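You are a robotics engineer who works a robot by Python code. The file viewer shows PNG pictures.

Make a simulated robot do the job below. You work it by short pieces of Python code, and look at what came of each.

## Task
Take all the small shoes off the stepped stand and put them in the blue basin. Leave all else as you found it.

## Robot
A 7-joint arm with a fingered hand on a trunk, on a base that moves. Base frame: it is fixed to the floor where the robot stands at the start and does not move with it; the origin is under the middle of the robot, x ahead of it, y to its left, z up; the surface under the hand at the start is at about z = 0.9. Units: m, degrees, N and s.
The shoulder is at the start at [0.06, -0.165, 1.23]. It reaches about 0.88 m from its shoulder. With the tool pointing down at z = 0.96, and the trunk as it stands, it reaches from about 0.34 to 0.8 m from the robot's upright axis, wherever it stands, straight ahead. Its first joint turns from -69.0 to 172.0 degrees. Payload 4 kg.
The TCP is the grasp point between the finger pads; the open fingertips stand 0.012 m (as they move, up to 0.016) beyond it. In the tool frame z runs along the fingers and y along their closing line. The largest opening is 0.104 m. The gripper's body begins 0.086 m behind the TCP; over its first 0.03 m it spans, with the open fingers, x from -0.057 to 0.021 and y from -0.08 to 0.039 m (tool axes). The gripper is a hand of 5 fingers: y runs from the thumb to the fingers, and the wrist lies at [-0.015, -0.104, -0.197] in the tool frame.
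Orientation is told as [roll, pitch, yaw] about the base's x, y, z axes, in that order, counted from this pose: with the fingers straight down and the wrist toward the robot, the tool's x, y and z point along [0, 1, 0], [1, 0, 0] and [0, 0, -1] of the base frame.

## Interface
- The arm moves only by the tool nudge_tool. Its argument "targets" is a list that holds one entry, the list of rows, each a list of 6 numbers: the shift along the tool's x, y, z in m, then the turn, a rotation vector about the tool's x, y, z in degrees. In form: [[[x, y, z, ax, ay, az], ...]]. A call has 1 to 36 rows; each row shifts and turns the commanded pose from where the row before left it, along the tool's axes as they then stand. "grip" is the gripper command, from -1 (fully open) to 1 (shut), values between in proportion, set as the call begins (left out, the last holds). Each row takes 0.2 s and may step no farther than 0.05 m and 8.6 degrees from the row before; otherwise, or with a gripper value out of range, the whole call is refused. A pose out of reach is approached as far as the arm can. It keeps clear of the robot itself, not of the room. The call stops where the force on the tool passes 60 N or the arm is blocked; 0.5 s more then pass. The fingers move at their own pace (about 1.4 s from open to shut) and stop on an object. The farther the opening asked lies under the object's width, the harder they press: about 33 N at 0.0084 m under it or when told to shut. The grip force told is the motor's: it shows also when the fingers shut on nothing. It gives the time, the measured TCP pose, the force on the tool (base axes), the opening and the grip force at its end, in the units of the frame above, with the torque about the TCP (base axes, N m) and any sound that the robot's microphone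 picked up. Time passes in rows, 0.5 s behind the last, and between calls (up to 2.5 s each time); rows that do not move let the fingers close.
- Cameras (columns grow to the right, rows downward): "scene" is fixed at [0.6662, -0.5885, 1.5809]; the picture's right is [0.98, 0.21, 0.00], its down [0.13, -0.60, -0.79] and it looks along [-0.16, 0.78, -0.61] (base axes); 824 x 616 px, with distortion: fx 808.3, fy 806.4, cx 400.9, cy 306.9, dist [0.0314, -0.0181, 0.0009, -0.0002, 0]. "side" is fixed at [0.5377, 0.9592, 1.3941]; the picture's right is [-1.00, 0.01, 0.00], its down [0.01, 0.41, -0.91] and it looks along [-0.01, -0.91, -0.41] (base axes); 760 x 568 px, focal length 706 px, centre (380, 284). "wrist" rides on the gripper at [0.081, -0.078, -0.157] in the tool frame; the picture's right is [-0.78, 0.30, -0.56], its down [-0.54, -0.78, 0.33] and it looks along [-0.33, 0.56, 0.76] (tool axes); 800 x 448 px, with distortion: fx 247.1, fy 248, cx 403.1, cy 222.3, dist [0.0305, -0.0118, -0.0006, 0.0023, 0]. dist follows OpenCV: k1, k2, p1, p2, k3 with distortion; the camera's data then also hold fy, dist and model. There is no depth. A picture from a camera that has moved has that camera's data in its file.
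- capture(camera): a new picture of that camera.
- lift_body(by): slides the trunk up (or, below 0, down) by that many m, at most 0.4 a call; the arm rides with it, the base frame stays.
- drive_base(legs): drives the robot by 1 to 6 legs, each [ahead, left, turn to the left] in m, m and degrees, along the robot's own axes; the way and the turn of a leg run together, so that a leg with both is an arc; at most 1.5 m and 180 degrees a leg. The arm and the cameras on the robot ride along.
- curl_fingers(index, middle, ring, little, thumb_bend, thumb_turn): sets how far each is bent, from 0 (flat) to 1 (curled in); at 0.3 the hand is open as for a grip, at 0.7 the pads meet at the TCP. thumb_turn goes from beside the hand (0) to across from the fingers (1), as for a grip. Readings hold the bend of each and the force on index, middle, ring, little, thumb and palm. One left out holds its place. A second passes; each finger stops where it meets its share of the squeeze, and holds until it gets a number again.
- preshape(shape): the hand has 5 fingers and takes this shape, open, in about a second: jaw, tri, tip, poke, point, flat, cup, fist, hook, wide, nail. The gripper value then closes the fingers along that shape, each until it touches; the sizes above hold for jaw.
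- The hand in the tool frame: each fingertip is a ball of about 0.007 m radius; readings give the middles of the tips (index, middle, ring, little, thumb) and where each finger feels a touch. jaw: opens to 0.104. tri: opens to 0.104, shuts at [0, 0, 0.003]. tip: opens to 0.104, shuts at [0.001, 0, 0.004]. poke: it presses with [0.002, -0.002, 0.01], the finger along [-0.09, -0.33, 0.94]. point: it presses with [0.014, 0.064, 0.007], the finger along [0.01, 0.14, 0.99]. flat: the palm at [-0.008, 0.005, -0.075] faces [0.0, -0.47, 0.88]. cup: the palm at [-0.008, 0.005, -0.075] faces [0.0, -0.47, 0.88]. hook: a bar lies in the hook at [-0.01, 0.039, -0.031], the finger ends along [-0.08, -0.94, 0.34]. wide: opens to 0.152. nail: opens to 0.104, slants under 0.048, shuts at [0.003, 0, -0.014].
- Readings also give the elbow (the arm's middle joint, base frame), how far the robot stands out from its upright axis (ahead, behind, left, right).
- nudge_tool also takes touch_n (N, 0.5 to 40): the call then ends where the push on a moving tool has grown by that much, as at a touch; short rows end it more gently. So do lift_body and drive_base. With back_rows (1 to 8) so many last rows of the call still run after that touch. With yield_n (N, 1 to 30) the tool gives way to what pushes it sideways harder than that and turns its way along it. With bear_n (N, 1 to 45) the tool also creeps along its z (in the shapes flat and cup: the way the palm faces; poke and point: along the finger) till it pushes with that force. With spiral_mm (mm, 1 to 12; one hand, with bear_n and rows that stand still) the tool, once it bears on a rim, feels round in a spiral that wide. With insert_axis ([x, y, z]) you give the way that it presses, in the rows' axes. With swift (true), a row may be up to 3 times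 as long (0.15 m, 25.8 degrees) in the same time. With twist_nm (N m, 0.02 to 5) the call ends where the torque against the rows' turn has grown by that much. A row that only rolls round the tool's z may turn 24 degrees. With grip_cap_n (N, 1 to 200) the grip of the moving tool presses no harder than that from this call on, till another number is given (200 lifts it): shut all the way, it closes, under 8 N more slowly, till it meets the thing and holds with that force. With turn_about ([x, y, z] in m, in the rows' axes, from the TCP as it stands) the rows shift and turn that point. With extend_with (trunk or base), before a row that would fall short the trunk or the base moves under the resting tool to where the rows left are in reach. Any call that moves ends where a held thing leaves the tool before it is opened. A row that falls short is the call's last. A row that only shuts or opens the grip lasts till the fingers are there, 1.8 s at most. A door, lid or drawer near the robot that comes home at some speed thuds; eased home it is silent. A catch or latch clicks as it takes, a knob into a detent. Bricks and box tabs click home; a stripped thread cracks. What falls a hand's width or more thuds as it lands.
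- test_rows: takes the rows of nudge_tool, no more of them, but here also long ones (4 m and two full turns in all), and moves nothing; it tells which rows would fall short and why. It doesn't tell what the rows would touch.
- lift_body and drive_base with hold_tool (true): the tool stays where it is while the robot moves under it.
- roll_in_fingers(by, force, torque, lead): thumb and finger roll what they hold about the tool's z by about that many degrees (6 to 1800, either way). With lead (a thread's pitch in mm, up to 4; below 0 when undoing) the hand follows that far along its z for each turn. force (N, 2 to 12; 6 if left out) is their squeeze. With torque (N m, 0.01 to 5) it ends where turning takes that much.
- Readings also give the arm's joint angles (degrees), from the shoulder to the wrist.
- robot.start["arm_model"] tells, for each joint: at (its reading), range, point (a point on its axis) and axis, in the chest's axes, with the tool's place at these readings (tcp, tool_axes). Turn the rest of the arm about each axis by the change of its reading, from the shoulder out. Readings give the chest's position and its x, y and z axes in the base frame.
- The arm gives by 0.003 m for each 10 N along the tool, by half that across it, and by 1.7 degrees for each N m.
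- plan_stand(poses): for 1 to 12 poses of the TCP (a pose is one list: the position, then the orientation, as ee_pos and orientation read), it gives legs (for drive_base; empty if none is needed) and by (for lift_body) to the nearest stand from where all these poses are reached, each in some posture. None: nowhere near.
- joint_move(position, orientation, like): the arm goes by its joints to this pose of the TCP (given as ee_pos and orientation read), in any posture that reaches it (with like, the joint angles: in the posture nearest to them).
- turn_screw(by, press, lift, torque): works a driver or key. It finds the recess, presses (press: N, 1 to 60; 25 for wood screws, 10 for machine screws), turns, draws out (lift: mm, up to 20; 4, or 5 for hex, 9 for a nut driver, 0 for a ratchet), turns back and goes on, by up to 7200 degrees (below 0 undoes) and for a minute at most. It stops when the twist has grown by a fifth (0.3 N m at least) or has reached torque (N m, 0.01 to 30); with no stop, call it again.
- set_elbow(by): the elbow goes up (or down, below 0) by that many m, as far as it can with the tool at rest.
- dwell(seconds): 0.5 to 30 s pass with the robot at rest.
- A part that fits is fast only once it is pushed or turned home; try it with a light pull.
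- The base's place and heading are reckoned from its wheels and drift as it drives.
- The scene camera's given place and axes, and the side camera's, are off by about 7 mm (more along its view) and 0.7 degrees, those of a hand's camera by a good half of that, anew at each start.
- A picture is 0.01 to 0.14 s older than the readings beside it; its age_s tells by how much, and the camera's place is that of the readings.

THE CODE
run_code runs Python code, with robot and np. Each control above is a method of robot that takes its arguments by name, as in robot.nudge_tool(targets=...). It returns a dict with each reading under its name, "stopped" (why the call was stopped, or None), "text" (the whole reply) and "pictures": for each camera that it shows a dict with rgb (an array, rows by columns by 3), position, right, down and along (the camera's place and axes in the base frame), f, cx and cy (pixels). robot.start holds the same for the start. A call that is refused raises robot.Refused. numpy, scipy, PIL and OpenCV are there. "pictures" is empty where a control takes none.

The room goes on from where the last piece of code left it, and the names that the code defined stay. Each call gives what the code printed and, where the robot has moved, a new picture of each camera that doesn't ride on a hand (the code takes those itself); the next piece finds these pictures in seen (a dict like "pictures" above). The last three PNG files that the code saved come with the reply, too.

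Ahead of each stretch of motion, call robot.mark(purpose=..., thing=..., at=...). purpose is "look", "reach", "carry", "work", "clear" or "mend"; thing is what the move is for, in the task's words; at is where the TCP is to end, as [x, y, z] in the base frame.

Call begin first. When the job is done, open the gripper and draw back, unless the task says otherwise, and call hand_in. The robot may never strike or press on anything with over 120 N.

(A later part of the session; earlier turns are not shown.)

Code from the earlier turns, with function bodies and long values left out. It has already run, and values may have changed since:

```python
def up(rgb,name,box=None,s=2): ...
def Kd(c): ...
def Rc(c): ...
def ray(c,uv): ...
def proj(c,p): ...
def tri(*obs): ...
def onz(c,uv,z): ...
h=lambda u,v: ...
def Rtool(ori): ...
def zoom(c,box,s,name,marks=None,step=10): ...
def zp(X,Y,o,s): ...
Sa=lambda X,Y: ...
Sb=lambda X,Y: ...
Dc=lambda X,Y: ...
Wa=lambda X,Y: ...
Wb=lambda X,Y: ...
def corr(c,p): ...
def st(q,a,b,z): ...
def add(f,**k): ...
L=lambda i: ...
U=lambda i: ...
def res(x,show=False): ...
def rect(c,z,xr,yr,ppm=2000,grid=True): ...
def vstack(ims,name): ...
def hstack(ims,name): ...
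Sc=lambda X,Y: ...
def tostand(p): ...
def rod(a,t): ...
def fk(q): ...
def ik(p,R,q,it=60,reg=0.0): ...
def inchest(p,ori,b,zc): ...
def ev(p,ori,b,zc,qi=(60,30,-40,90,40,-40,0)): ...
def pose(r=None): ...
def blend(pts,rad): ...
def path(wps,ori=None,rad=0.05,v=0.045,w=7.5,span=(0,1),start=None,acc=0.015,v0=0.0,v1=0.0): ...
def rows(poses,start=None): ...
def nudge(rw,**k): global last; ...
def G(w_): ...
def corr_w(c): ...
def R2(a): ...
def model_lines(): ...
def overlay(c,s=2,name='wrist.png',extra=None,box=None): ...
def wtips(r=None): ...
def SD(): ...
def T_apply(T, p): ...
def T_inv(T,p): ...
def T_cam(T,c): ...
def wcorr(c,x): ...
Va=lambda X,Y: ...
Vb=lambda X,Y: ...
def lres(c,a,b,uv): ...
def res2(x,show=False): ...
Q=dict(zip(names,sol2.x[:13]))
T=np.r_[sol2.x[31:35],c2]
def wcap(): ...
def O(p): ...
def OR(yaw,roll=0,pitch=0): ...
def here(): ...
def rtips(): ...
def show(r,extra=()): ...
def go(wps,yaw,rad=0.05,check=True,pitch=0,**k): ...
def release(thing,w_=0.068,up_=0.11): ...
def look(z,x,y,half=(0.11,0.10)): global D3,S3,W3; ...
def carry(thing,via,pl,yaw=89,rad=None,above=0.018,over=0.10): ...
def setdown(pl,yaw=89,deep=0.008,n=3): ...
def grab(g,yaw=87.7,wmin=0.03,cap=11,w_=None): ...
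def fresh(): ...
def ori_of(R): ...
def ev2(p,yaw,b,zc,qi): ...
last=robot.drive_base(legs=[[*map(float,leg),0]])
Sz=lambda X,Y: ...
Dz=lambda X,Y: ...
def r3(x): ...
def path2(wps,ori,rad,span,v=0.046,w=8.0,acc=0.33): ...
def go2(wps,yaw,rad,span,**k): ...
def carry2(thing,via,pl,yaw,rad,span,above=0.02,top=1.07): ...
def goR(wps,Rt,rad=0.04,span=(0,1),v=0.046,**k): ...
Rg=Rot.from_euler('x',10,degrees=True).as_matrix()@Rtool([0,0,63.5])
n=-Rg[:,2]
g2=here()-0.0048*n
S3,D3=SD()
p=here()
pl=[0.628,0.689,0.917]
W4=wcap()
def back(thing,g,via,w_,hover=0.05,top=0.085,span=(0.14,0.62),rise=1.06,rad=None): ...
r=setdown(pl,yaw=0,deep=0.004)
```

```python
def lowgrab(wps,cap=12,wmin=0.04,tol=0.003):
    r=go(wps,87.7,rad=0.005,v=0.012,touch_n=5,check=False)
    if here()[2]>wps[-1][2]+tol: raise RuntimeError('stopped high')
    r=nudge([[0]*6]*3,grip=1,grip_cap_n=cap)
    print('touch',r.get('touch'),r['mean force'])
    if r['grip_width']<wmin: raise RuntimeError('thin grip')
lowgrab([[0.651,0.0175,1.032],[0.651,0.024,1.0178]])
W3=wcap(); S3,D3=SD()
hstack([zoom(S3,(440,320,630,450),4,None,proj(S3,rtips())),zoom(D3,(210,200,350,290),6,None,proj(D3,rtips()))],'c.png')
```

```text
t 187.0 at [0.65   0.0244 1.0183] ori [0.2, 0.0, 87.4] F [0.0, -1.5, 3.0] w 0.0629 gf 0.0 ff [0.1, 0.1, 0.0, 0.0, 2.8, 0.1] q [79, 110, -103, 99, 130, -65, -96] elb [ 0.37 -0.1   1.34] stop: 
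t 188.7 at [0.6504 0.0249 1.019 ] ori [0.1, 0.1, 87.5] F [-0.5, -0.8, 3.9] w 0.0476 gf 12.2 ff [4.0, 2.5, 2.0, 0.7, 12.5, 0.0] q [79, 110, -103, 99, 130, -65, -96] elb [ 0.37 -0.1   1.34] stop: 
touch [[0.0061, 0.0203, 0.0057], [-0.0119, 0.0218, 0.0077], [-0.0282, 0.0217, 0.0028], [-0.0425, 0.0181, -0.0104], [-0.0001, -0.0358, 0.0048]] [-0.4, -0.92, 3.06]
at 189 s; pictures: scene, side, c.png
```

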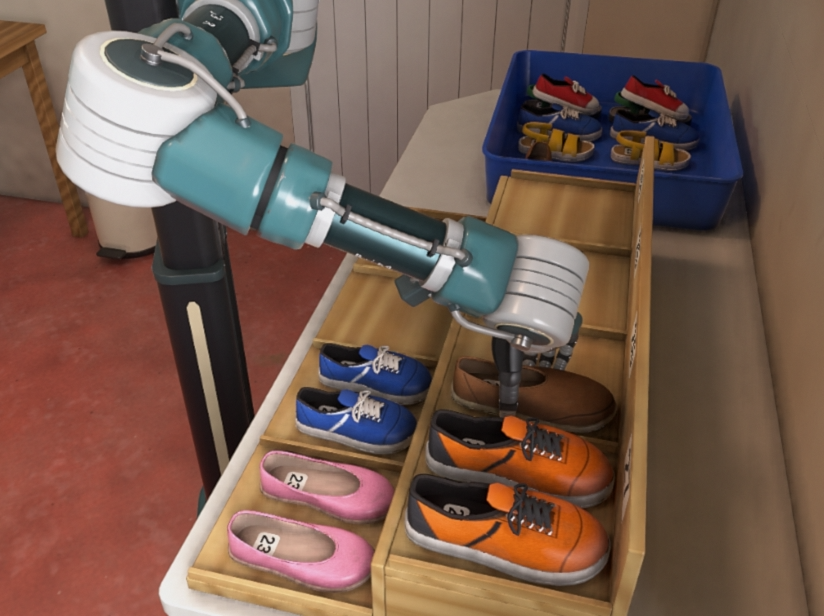

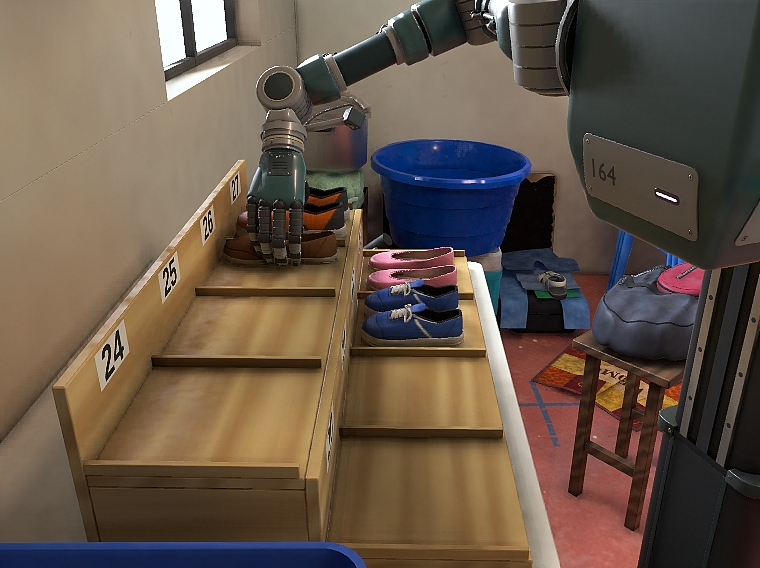

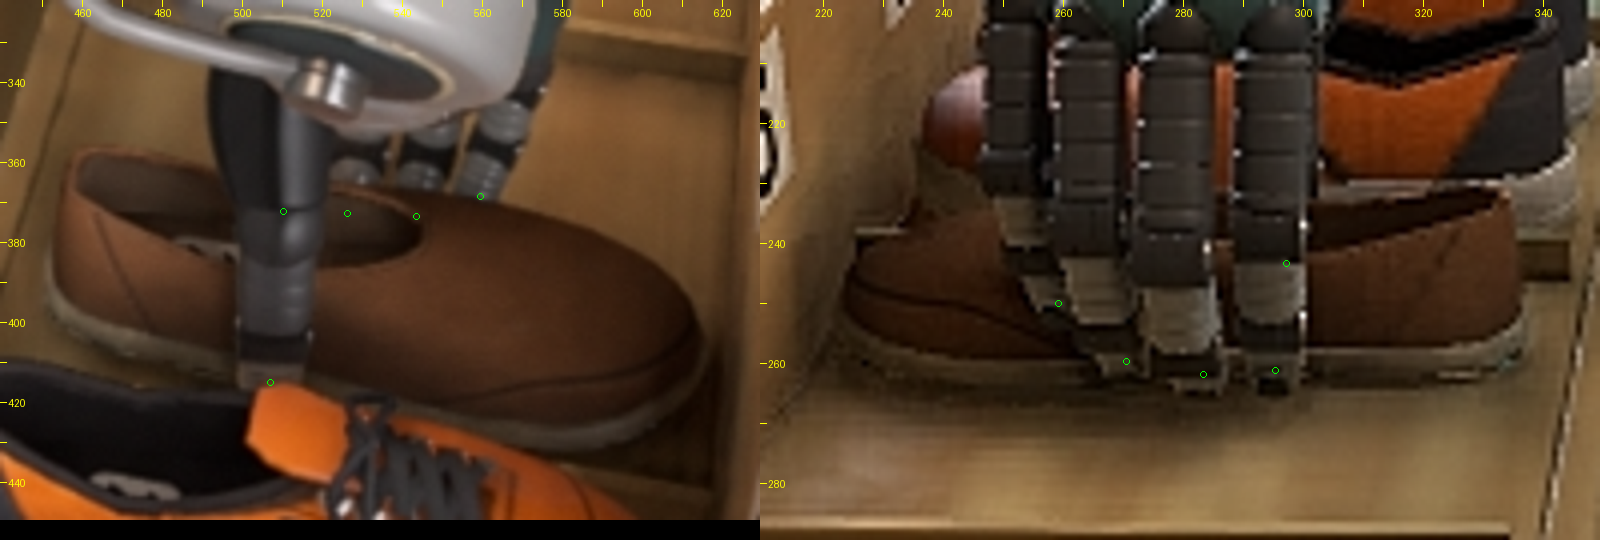

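```python
p=here(); pl=[0.710,0.689,0.918]
carry2('right brown loafer',[p+[-0.002,0.002,0.045],[0.66,0.42,1.062]],pl,0,[0.03,0.1,0.035],(0.42,0.87),top=1.055,above=0.022)
print(last['touch'])
W4=wcap(); overlay(W4,1.5,'b.png',extra=rtips())
r=setdown(pl,yaw=0,deep=0.004)
assert abs(here()[2]-pl[2])<0.009
release('right brown loafer',0.066)
back('left orange sneaker',[0.648,-0.078,1.025],[[0.66,0.44,1.09]],0.068,hover=0.058,top=0.095,span=(0.1,0.55))
look(1.02,0.67,-0.11)
```

```text
25 rows
t 194.5 at [0.7108 0.6877 0.9446] ori [0.3, -0.1, -0.4] F [1.8, -0.8, 3.2] w 0.0212 gf 5.1 ff [2.0, 1.7, 0.1, 0.0, 1.6, 0.1] q [66, 2, -92, 78, 30, -89, 102] elb [0.64 0.35 1.19] stop: stopped in row 25: the held thing left the tool; the commanded pose is
Traceback (most recent call last):
  File "code40", line 3, in <module>
    carry2('right brown loafer',[p+[-0.002,0.002,0.045],[0.66,0.42,1.062]],pl,0,[0.03,0.1,0.035],(0.42,0.87),top=1.055,above=0.022)
    ~~~~~~^^^^^^^^^^^^^^^^^^^^^^^^^^^^^^^^^^^^^^^^^^^^^^^^^^^^^^^^^^^^^^^^^^^^^^^^^^^^^^^^^^^^^^^^^^^^^^^^^^^^^^^^^^^^^^^^^^^^^^^^^
  File "code32", line 25, in carry2
    if r['stopped'] or abs(r['grip_width']-w0)>0.008: raise RuntimeError('carry')
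                                                      ^^^^^^^^^^^^^^^^^^^^^^^^^^^
RuntimeError: carry
at 194 s; pictures: scene, side
```

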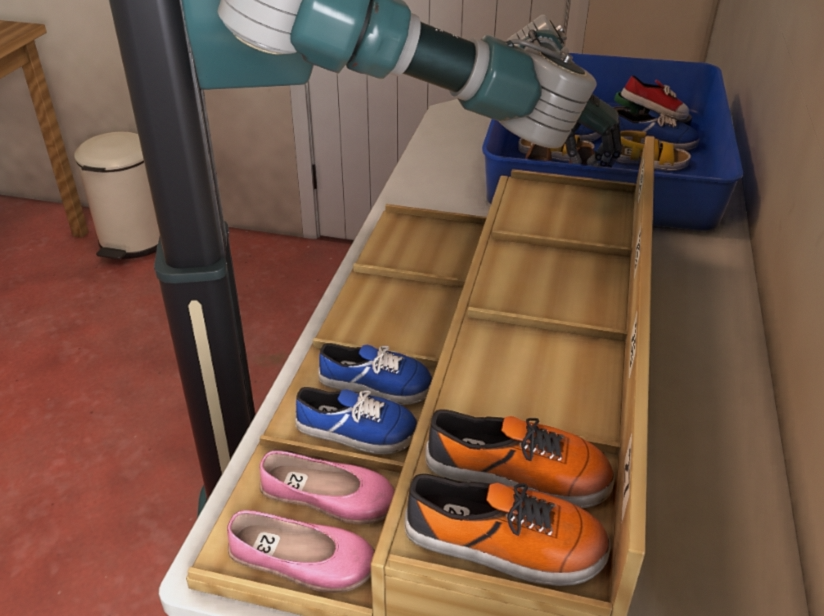

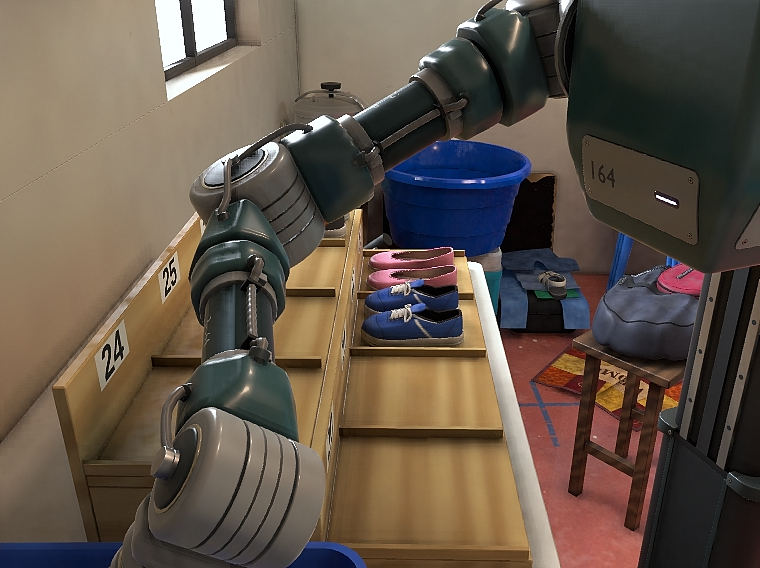

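```python
print(last['text'])
W4=wcap(); overlay(W4,2,'b.png',extra=rtips())
im=np.clip((W4['rgb']/255.)**0.6*255,0,255).astype(np.uint8); zoom(im,(250,130,560,420),4,'a.png',proj(W4,rtips()))
```

```text
t: 194.5
ee_pos: [0.7224, 0.6842, 0.9448]
orientation: [0.3, -0.1, -0.4]
wrist_force: [1.8, -0.8, 3.2]
wrist_torque: [0.02, -0.01, 0.02]
grip_width: 0.0212
grasp_force: 5.1
shape: jaw
bend: [0.71, 0.63, 0.61, 0.63, 0.59, 1.0]
finger forces: [2.0, 1.7, 0.1, 0.0, 1.6, 0.1]
fingertips: [[0.0043, 0.0072, 0.0018], [-0.0106, 0.0164, 0.0038], [-0.0266, 0.021, -0.0008], [-0.0414, 0.0188, -0.0118], [0.0005, -0.0168, 0.0008]]
touch: [[0.0009, 0.0065, 0.0087], [-0.0151, 0.014, 0.0113], -, -, [0.0042, -0.0224, 0.0096]]
joint angles: [66.4, 1.6, -92.3, 78.4, 30.5, -89.2, 101.6]
elbow: [0.6435, 0.3513, 1.1934]
joints allow a turn about the tool's z of: [60.0, -80.0]
trunk travel left (down, up): [-0.825, 0.085]
robot x, y, heading: [0.2443, 0.3746, 19.5]
stands out: [0.609, 0.24, 0.24, 0.24]
chest position: [0.2449, 0.3738, 1.3301]
chest axes: [[0.9416, 0.3366, -0.0028], [-0.3366, 0.9416, 0.0007], [0.0029, 0.0003, 1.0]]
stopped in row 25: the held thing left the tool; the commanded pose is now the measured one
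at 194 s; pictures: b.png, a.png
```

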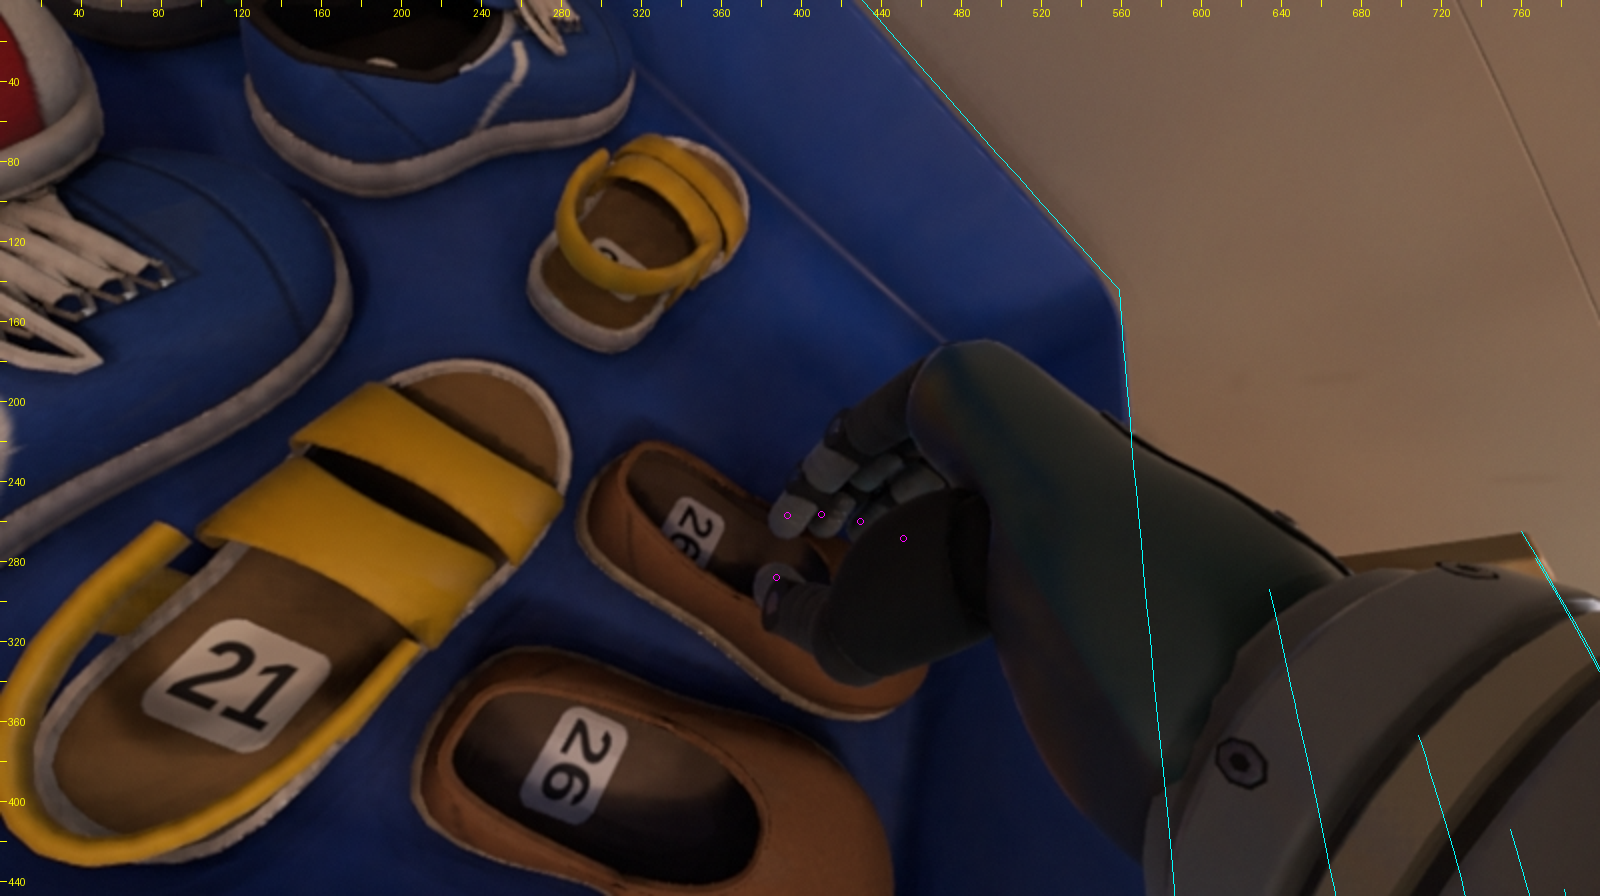

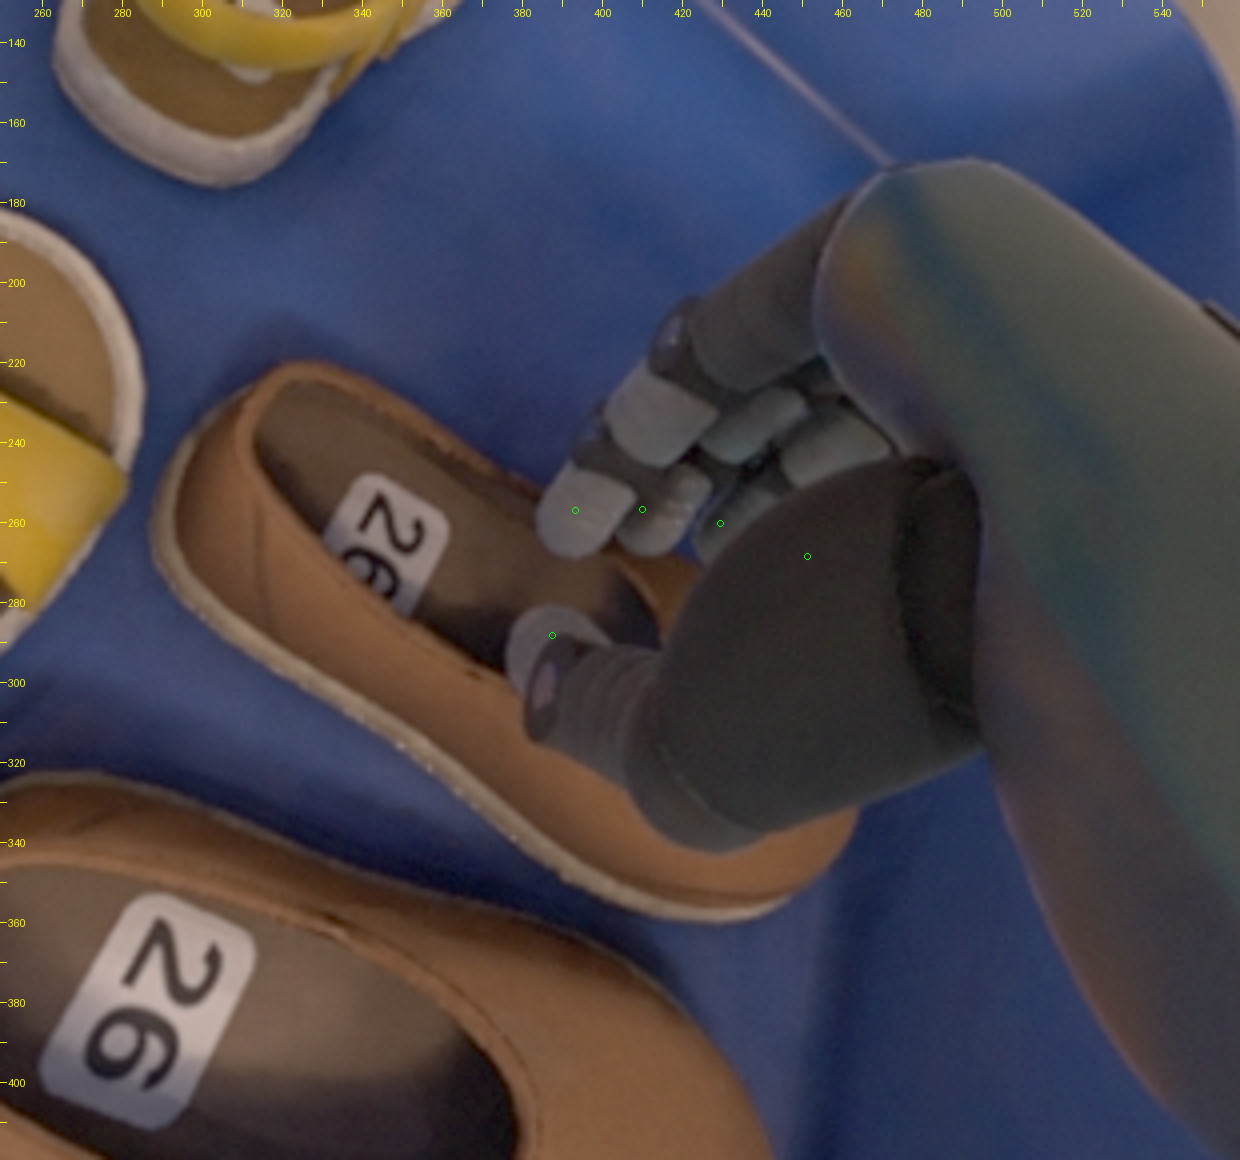

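```python
back('left orange sneaker',[0.646,-0.078,1.025],[[0.66,0.44,1.09]],0.068,hover=0.058,top=0.095,span=(0.1,0.55))
look(1.02,0.67,-0.11)
```

```text
27 rows
t 200.2 at [ 0.6418 -0.0822  1.0823] ori [0.2, 0.0, 87.1] F [0.0, 1.3, -0.3] w 0.0699 gf 0.1 ff [0.0, 0.1, 0.0, 0.1, 0.0, 0.0] q [81, 114, -94, 83, 132, -86, -104] elb [ 0.35 -0.1   1.35] stop:
at 200 s; pictures: scene, side, wrist.png
```

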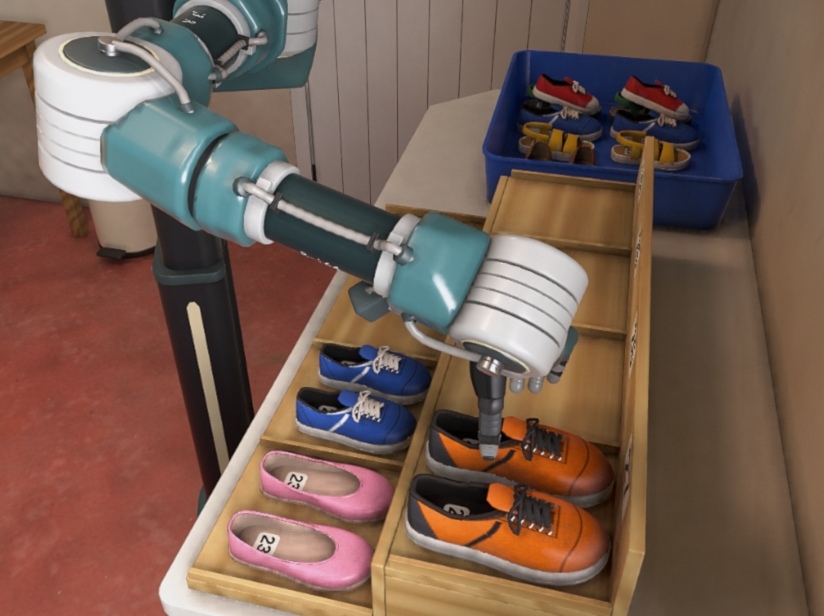

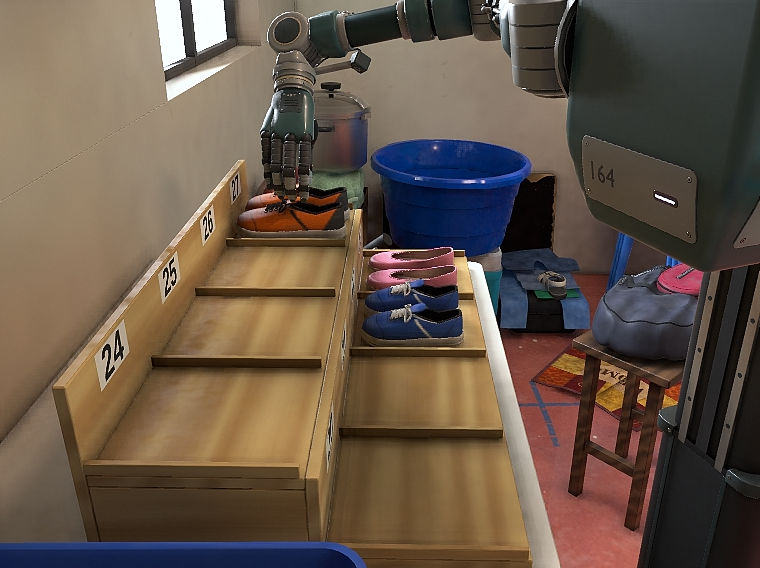

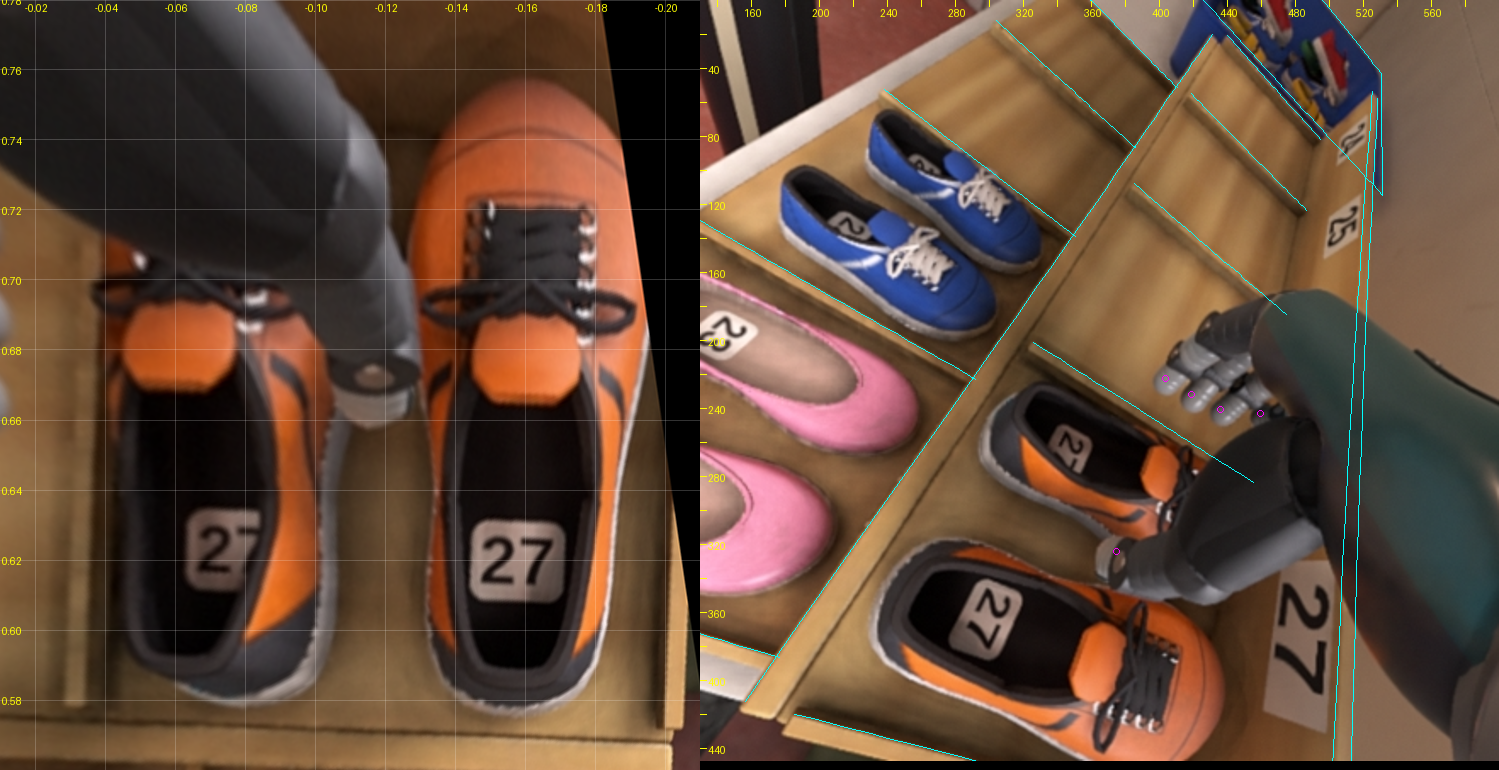

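```python
def clearance(poses,heel,toe,hw,below):
    # outline of the held shoe in tool axes (toe towards -x)
    t=np.linspace(0,np.pi,9)
    pts=np.r_[np.c_[-(toe-hw)-hw*np.sin(t),hw*np.cos(t)],np.c_[heel-.025+.025*np.sin(t),.026*np.cos(t)]]
    pts=np.c_[pts,np.full(len(pts),below)]
    best={}
    boxes={'board':([Q['xb'],-0.695,0.9],[Q['xb']+.011,0.003,Q['zb']]),'step':([Q['xr'],-0.695,0.9],[Q['xb'],0.003,1.018])}
    for i,(p,R) in enumerate(poses):
        Pw=T_apply(T,p+pts@R.T); Ps=np.array([tostand(x) for x in Pw])
        for k,(a,b) in boxes.items():
            d=np.linalg.norm(np.maximum(0,np.maximum(np.array(a)-Ps,Ps-np.array(b))),axis=1).min()
            if i>3 and d<best.get(k,(9,))[0]: best[k]=(round(d,3),i)
        ins=np.minimum(np.minimum(Pw[:,0]-0.555,0.933-Pw[:,0]),np.minimum(Pw[:,1]-0.571,1.03-Pw[:,1]))
        outs=np.maximum(np.maximum(0.54-Pw[:,0],Pw[:,0]-0.945),np.maximum(0.558-Pw[:,1],Pw[:,1]-1.04))
        d=np.hypot(np.maximum(0,np.maximum(ins,outs)),np.maximum(0,Pw[:,2]-1.002)).min()
        if d<best.get('basin',(9,))[0]: best['basin']=(round(d,3),i)
    return best
def carry3(thing,via,pl,yaw,rad,span,shoe,above=0.022,top=1.06):
    pl=np.array(pl,float); wps=list(via)+[np.r_[pl[:2],top],pl+[0,0,above]]
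    c=clearance(path2([O(p) for p in wps],OR(yaw),rad,span),*shoe); print(c)
    if min(v[0] for v in c.values())<0.007: raise RuntimeError('tight')
    carry2(thing,via,pl,yaw,rad,span,above=above,top=top)
r=go([[0.645,-0.0805,1.06],[0.645,-0.0805,1.025]],87.7,rad=0.01,v=0.015,touch_n=5,check=False,grip=G(0.063))
assert here()[2]<1.031
r=nudge([[0]*6]*3,grip=1,grip_cap_n=11); print(r['touch'],r['mean force'])
p=here(); pl=[0.787,0.690,0.924]
via=[p+[-0.006,0,0.052],[0.645,0.40,1.075],[0.665,0.60,1.072]]
print(clearance(path2([O(x) for x in via+[np.r_[pl[:2],1.065],np.array(pl)+[0,0,.024]]],OR(0),[0.03,0.08,0.06,0.03],(0.52,0.88)),0.067,0.104,0.036,0.024))
```

```text
t 203.0 at [ 0.646  -0.0792  1.0256] ori [0.1, 0.1, 87.1] F [0.3, -0.5, -0.5] w 0.0647 gf 0.0 ff [0.1, 0.0, 0.1, 0.1, 0.0, 0.0] q [81, 110, -103, 81, 134, -78, -109] elb [ 0.37 -0.1   1.34] stop: 
t 204.8 at [ 0.6459 -0.0787  1.0255] ori [0.2, 0.1, 87.1] F [-0.4, 0.5, 0.5] w 0.0485 gf 11.2 ff [5.6, 3.8, 0.8, 0.0, 9.5, 0.0] q [81, 110, -103, 81, 134, -78, -109] elb [ 0.37 -0.1   1.34] stop: 
[[0.0049, 0.0249, 0.0049], [-0.0118, 0.0275, 0.0053], [-0.0283, 0.0291, 0.0011], None, [0.0, -0.0295, 0.0052]] [-0.26, 0.37, 0.38]
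{'basin': (np.float64(0.015), 25), 'board': (np.float64(0.015), 4), 'step': (np.float64(0.03), 19)}
at 205 s; pictures: scene, side
```

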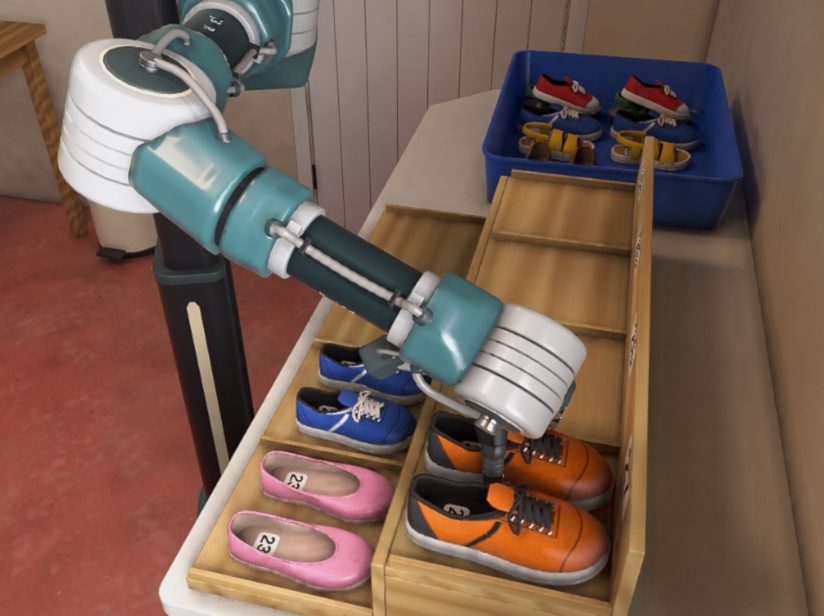

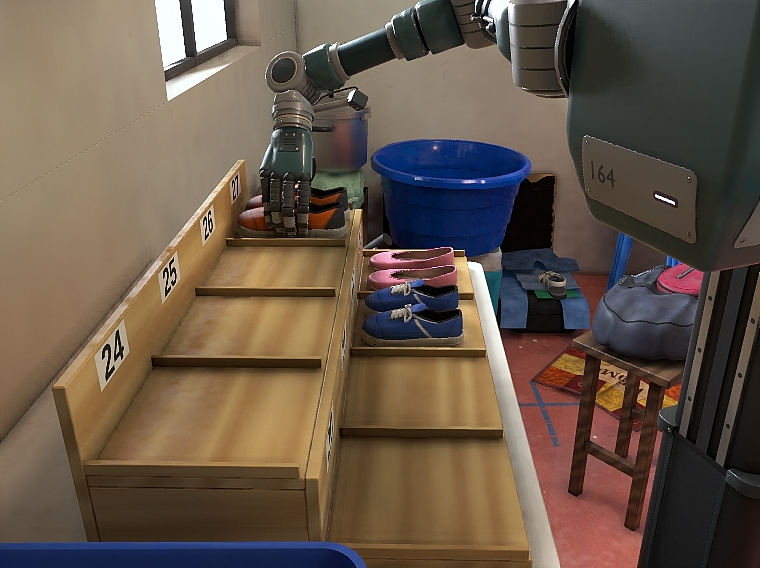

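```python
carry3('left orange sneaker',via,pl,0,[0.03,0.08,0.06,0.03],(0.52,0.88),(0.067,0.104,0.036,0.024),above=0.026,top=1.065)
print(last['touch'])
W4=wcap(); overlay(W4,1.5,'b.png',extra=rtips())
r=setdown(pl,yaw=0,deep=0.004)
assert abs(here()[2]-pl[2])<0.011
release('left orange sneaker',0.066)
back('right orange sneaker',[0.642,-0.157,1.025],[[0.68,0.50,1.09]],0.063,hover=0.058,top=0.095,span=(0.1,0.52),rise=1.07)
look(1.02,0.67,-0.15)
```

```text
{'basin': (np.float64(0.015), 25), 'board': (np.float64(0.015), 4), 'step': (np.float64(0.03), 19)}
29 rows
t 211.2 at [0.7883 0.691  0.9506] ori [0.0, -0.3, -0.5] F [-0.3, 1.5, 0.9] w 0.043 gf 11.0 ff [5.7, 3.6, 0.7, 0.1, 10.2, 0.0] q [69, 1, -90, 64, 33, -80, 92] elb [0.65 0.36 1.21] stop: 
[[0.0071, 0.022, 0.0031], [-0.0109, 0.0224, 0.0033], [-0.0287, 0.0228, 0.0014], None, [0.001, -0.0255, 0.0038]]
t 212.8 at [0.7874 0.6907 0.9329] ori [0.0, -0.3, -0.5] F [-0.1, 0.7, 0.6] w 0.0433 gf 11.0 ff [6.1, 2.5, 1.6, 0.0, 10.7, 0.0] q [67, 0, -90, 62, 31, -78, 92] elb [0.64 0.36 1.2 ] stop: stopped in row 4: the force on the tool changed by as much as was aske
t 215.1 at [0.7869 0.6885 0.9322] ori [0.1, -0.2, -0.5] F [0.8, 0.8, 0.1] w 0.0655 gf 0.1 ff [0.1, 0.1, 0.1, 0.0, 0.0, 0.1] q [67, 0, -90, 63, 31, -79, 93] elb [0.64 0.36 1.2 ] stop: 
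29 rows
t 221.9 at [ 0.6424 -0.1572  1.0873] ori [0.1, 0.2, 87.1] F [-0.7, 0.0, 0.1] w 0.0623 gf 0.1 ff [0.0, 0.1, 0.0, 0.1, 0.0, 0.0] q [75, 109, -91, 64, 134, -94, -116] elb [ 0.38 -0.1   1.35] stop:
at 222 s; pictures: scene, side, b.png, wrist.png
```

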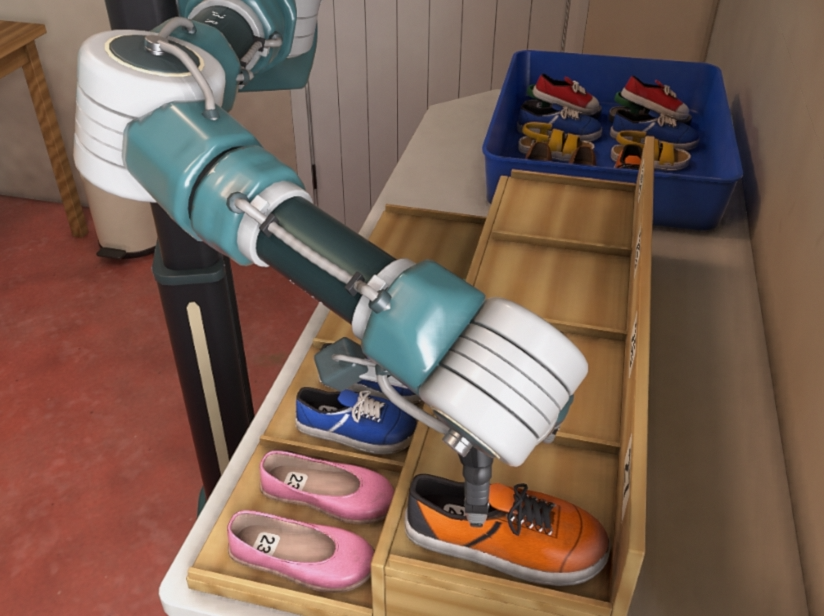

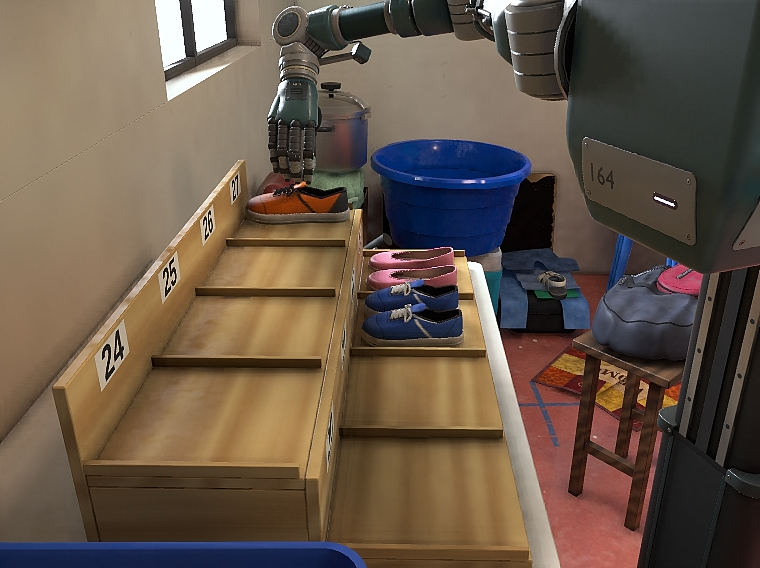

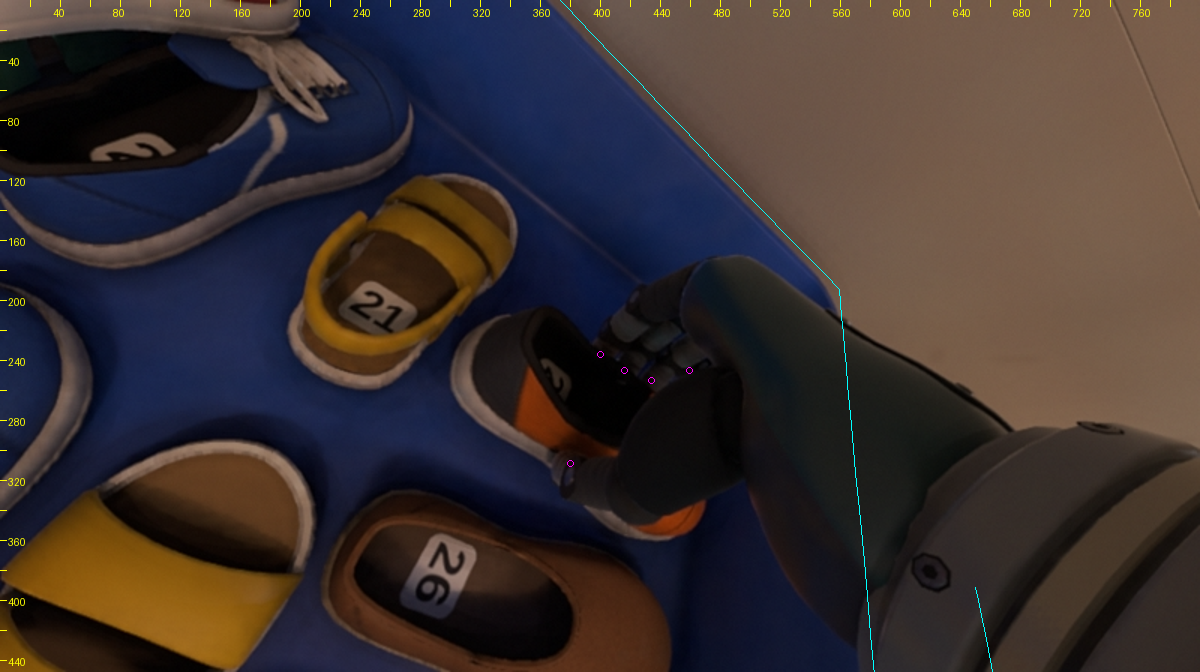

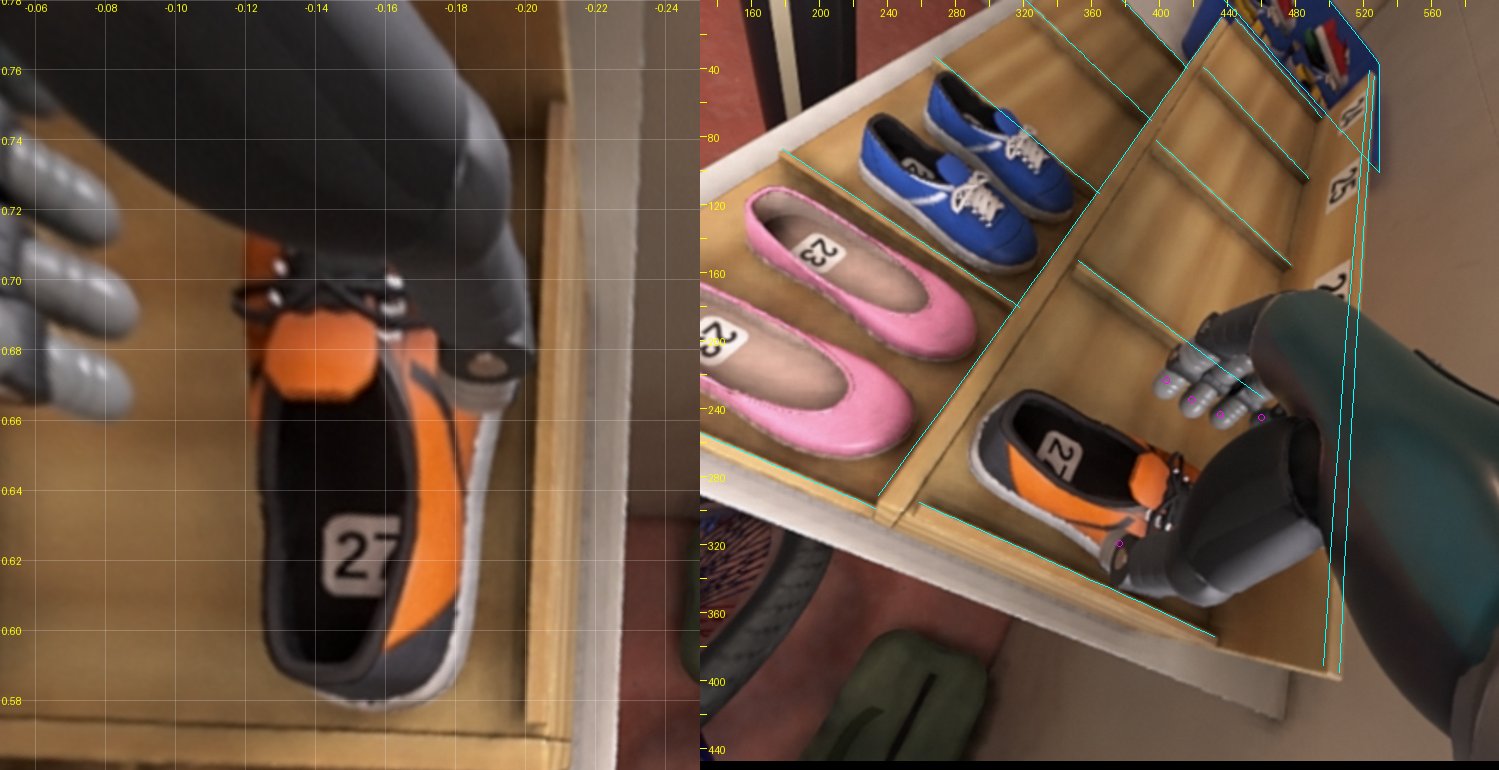

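```python
r=go([[0.641,-0.1568,1.0245]],87.7,v=0.015,touch_n=5,check=False)
assert here()[2]<1.030
r=nudge([[0]*6]*3,grip=1,grip_cap_n=11); print(r['touch'],r['mean force'])
p=here(); pl=[0.864,0.692,0.930]
via=[p+[-0.006,0.002,0.054],[0.645,0.40,1.078],[0.675,0.61,1.075]]
carry3('right orange sneaker',via,pl,0,[0.03,0.08,0.07,0.03],(0.54,0.88),(0.066,0.106,0.036,0.03),above=0.022,top=1.07)
print(last['touch'])
W4=wcap(); overlay(W4,1.5,'b.png',extra=rtips())
r=setdown(pl,yaw=0,deep=0.008)
assert abs(here()[2]-pl[2])<0.009
release('right orange sneaker',0.063)
back('left blue size 22 sneaker',[0.468,0.104,0.938],[[0.70,0.58,1.09],[0.63,0.30,1.07]],0.060,hover=0.057,top=0.12,span=(0.1,0.55),rise=1.07)
look(0.93,0.48,0.07)
```

```text
t 224.8 at [ 0.6396 -0.1533  1.0228] ori [0.1, 0.2, 87.1] F [0.5, -0.2, 0.8] w 0.0625 gf 0.1 ff [0.0, 0.0, 0.0, 0.1, 0.9, 0.0] q [76, 106, -104, 62, 140, -86, -123] elb [ 0.39 -0.1   1.34] stop: 
t 226.3 at [ 0.6394 -0.1536  1.0232] ori [0.1, 0.2, 87.1] F [-0.1, -1.1, 0.9] w 0.0502 gf 10.5 ff [5.9, 2.0, 1.7, 0.2, 10.7, 0.0] q [76, 106, -104, 62, 140, -86, -123] elb [ 0.39 -0.1   1.34] stop: 
[[0.0061, 0.024, 0.0051], [-0.0125, 0.0263, 0.0061], [-0.0274, 0.0259, 0.002], None, [0.0001, -0.0316, 0.0039]] [-0.27, -0.17, 0.58]
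{'basin': (np.float64(0.015), 31), 'board': (np.float64(0.015), 4), 'step': (np.float64(0.028), 19)}
32 rows
t 233.7 at [0.8626 0.6913 0.9586] ori [0.6, -0.2, -0.7] F [-0.3, 0.9, -1.3] w 0.0479 gf 10.8 ff [7.6, 0.8, 1.0, 0.1, 9.7, 0.1] q [70, -4, -85, 46, 34, -70, 80] elb [0.64 0.38 1.21] stop: 
[[0.0058, 0.0249, 0.0054], [-0.0099, 0.0249, 0.0073], [-0.0283, 0.0241, 0.0008], None, [0.0017, -0.0309, 0.004]]
t 235.5 at [0.8641 0.692  0.9369] ori [0.0, -0.2, -0.5] F [-0.1, -0.1, 0.3] w 0.0484 gf 11.1 ff [6.5, 2.0, 1.0, 1.1, 10.1, 0.0] q [68, -5, -85, 42, 33, -68, 80] elb [0.63 0.39 1.21] stop: stopped in row 4: the force on the tool changed by as much as was aske
t 236.9 at [0.864  0.6918 0.937 ] ori [0.1, -0.2, -0.5] F [-0.7, 0.0, -0.3] w 0.0634 gf 0.0 ff [0.0, 0.3, 0.0, 0.0, 0.0, 0.1] q [68, -5, -85, 42, 33, -68, 80] elb [0.63 0.39 1.21] stop: 
27 rows
t 242.8 at [0.4672 0.1031 0.9979] ori [0.1, 0.1, 87.3] F [-0.8, -0.2, -0.2] w 0.0598 gf 0.0 ff [0.0, 0.1, 0.0, 0.1, 0.0, 0.0] q [72, 134, -115, 133, 119, -48, -96] elb [ 0.24 -0.07  1.39] stop:
at 243 s; pictures: scene, side, b.png, wrist.png
```

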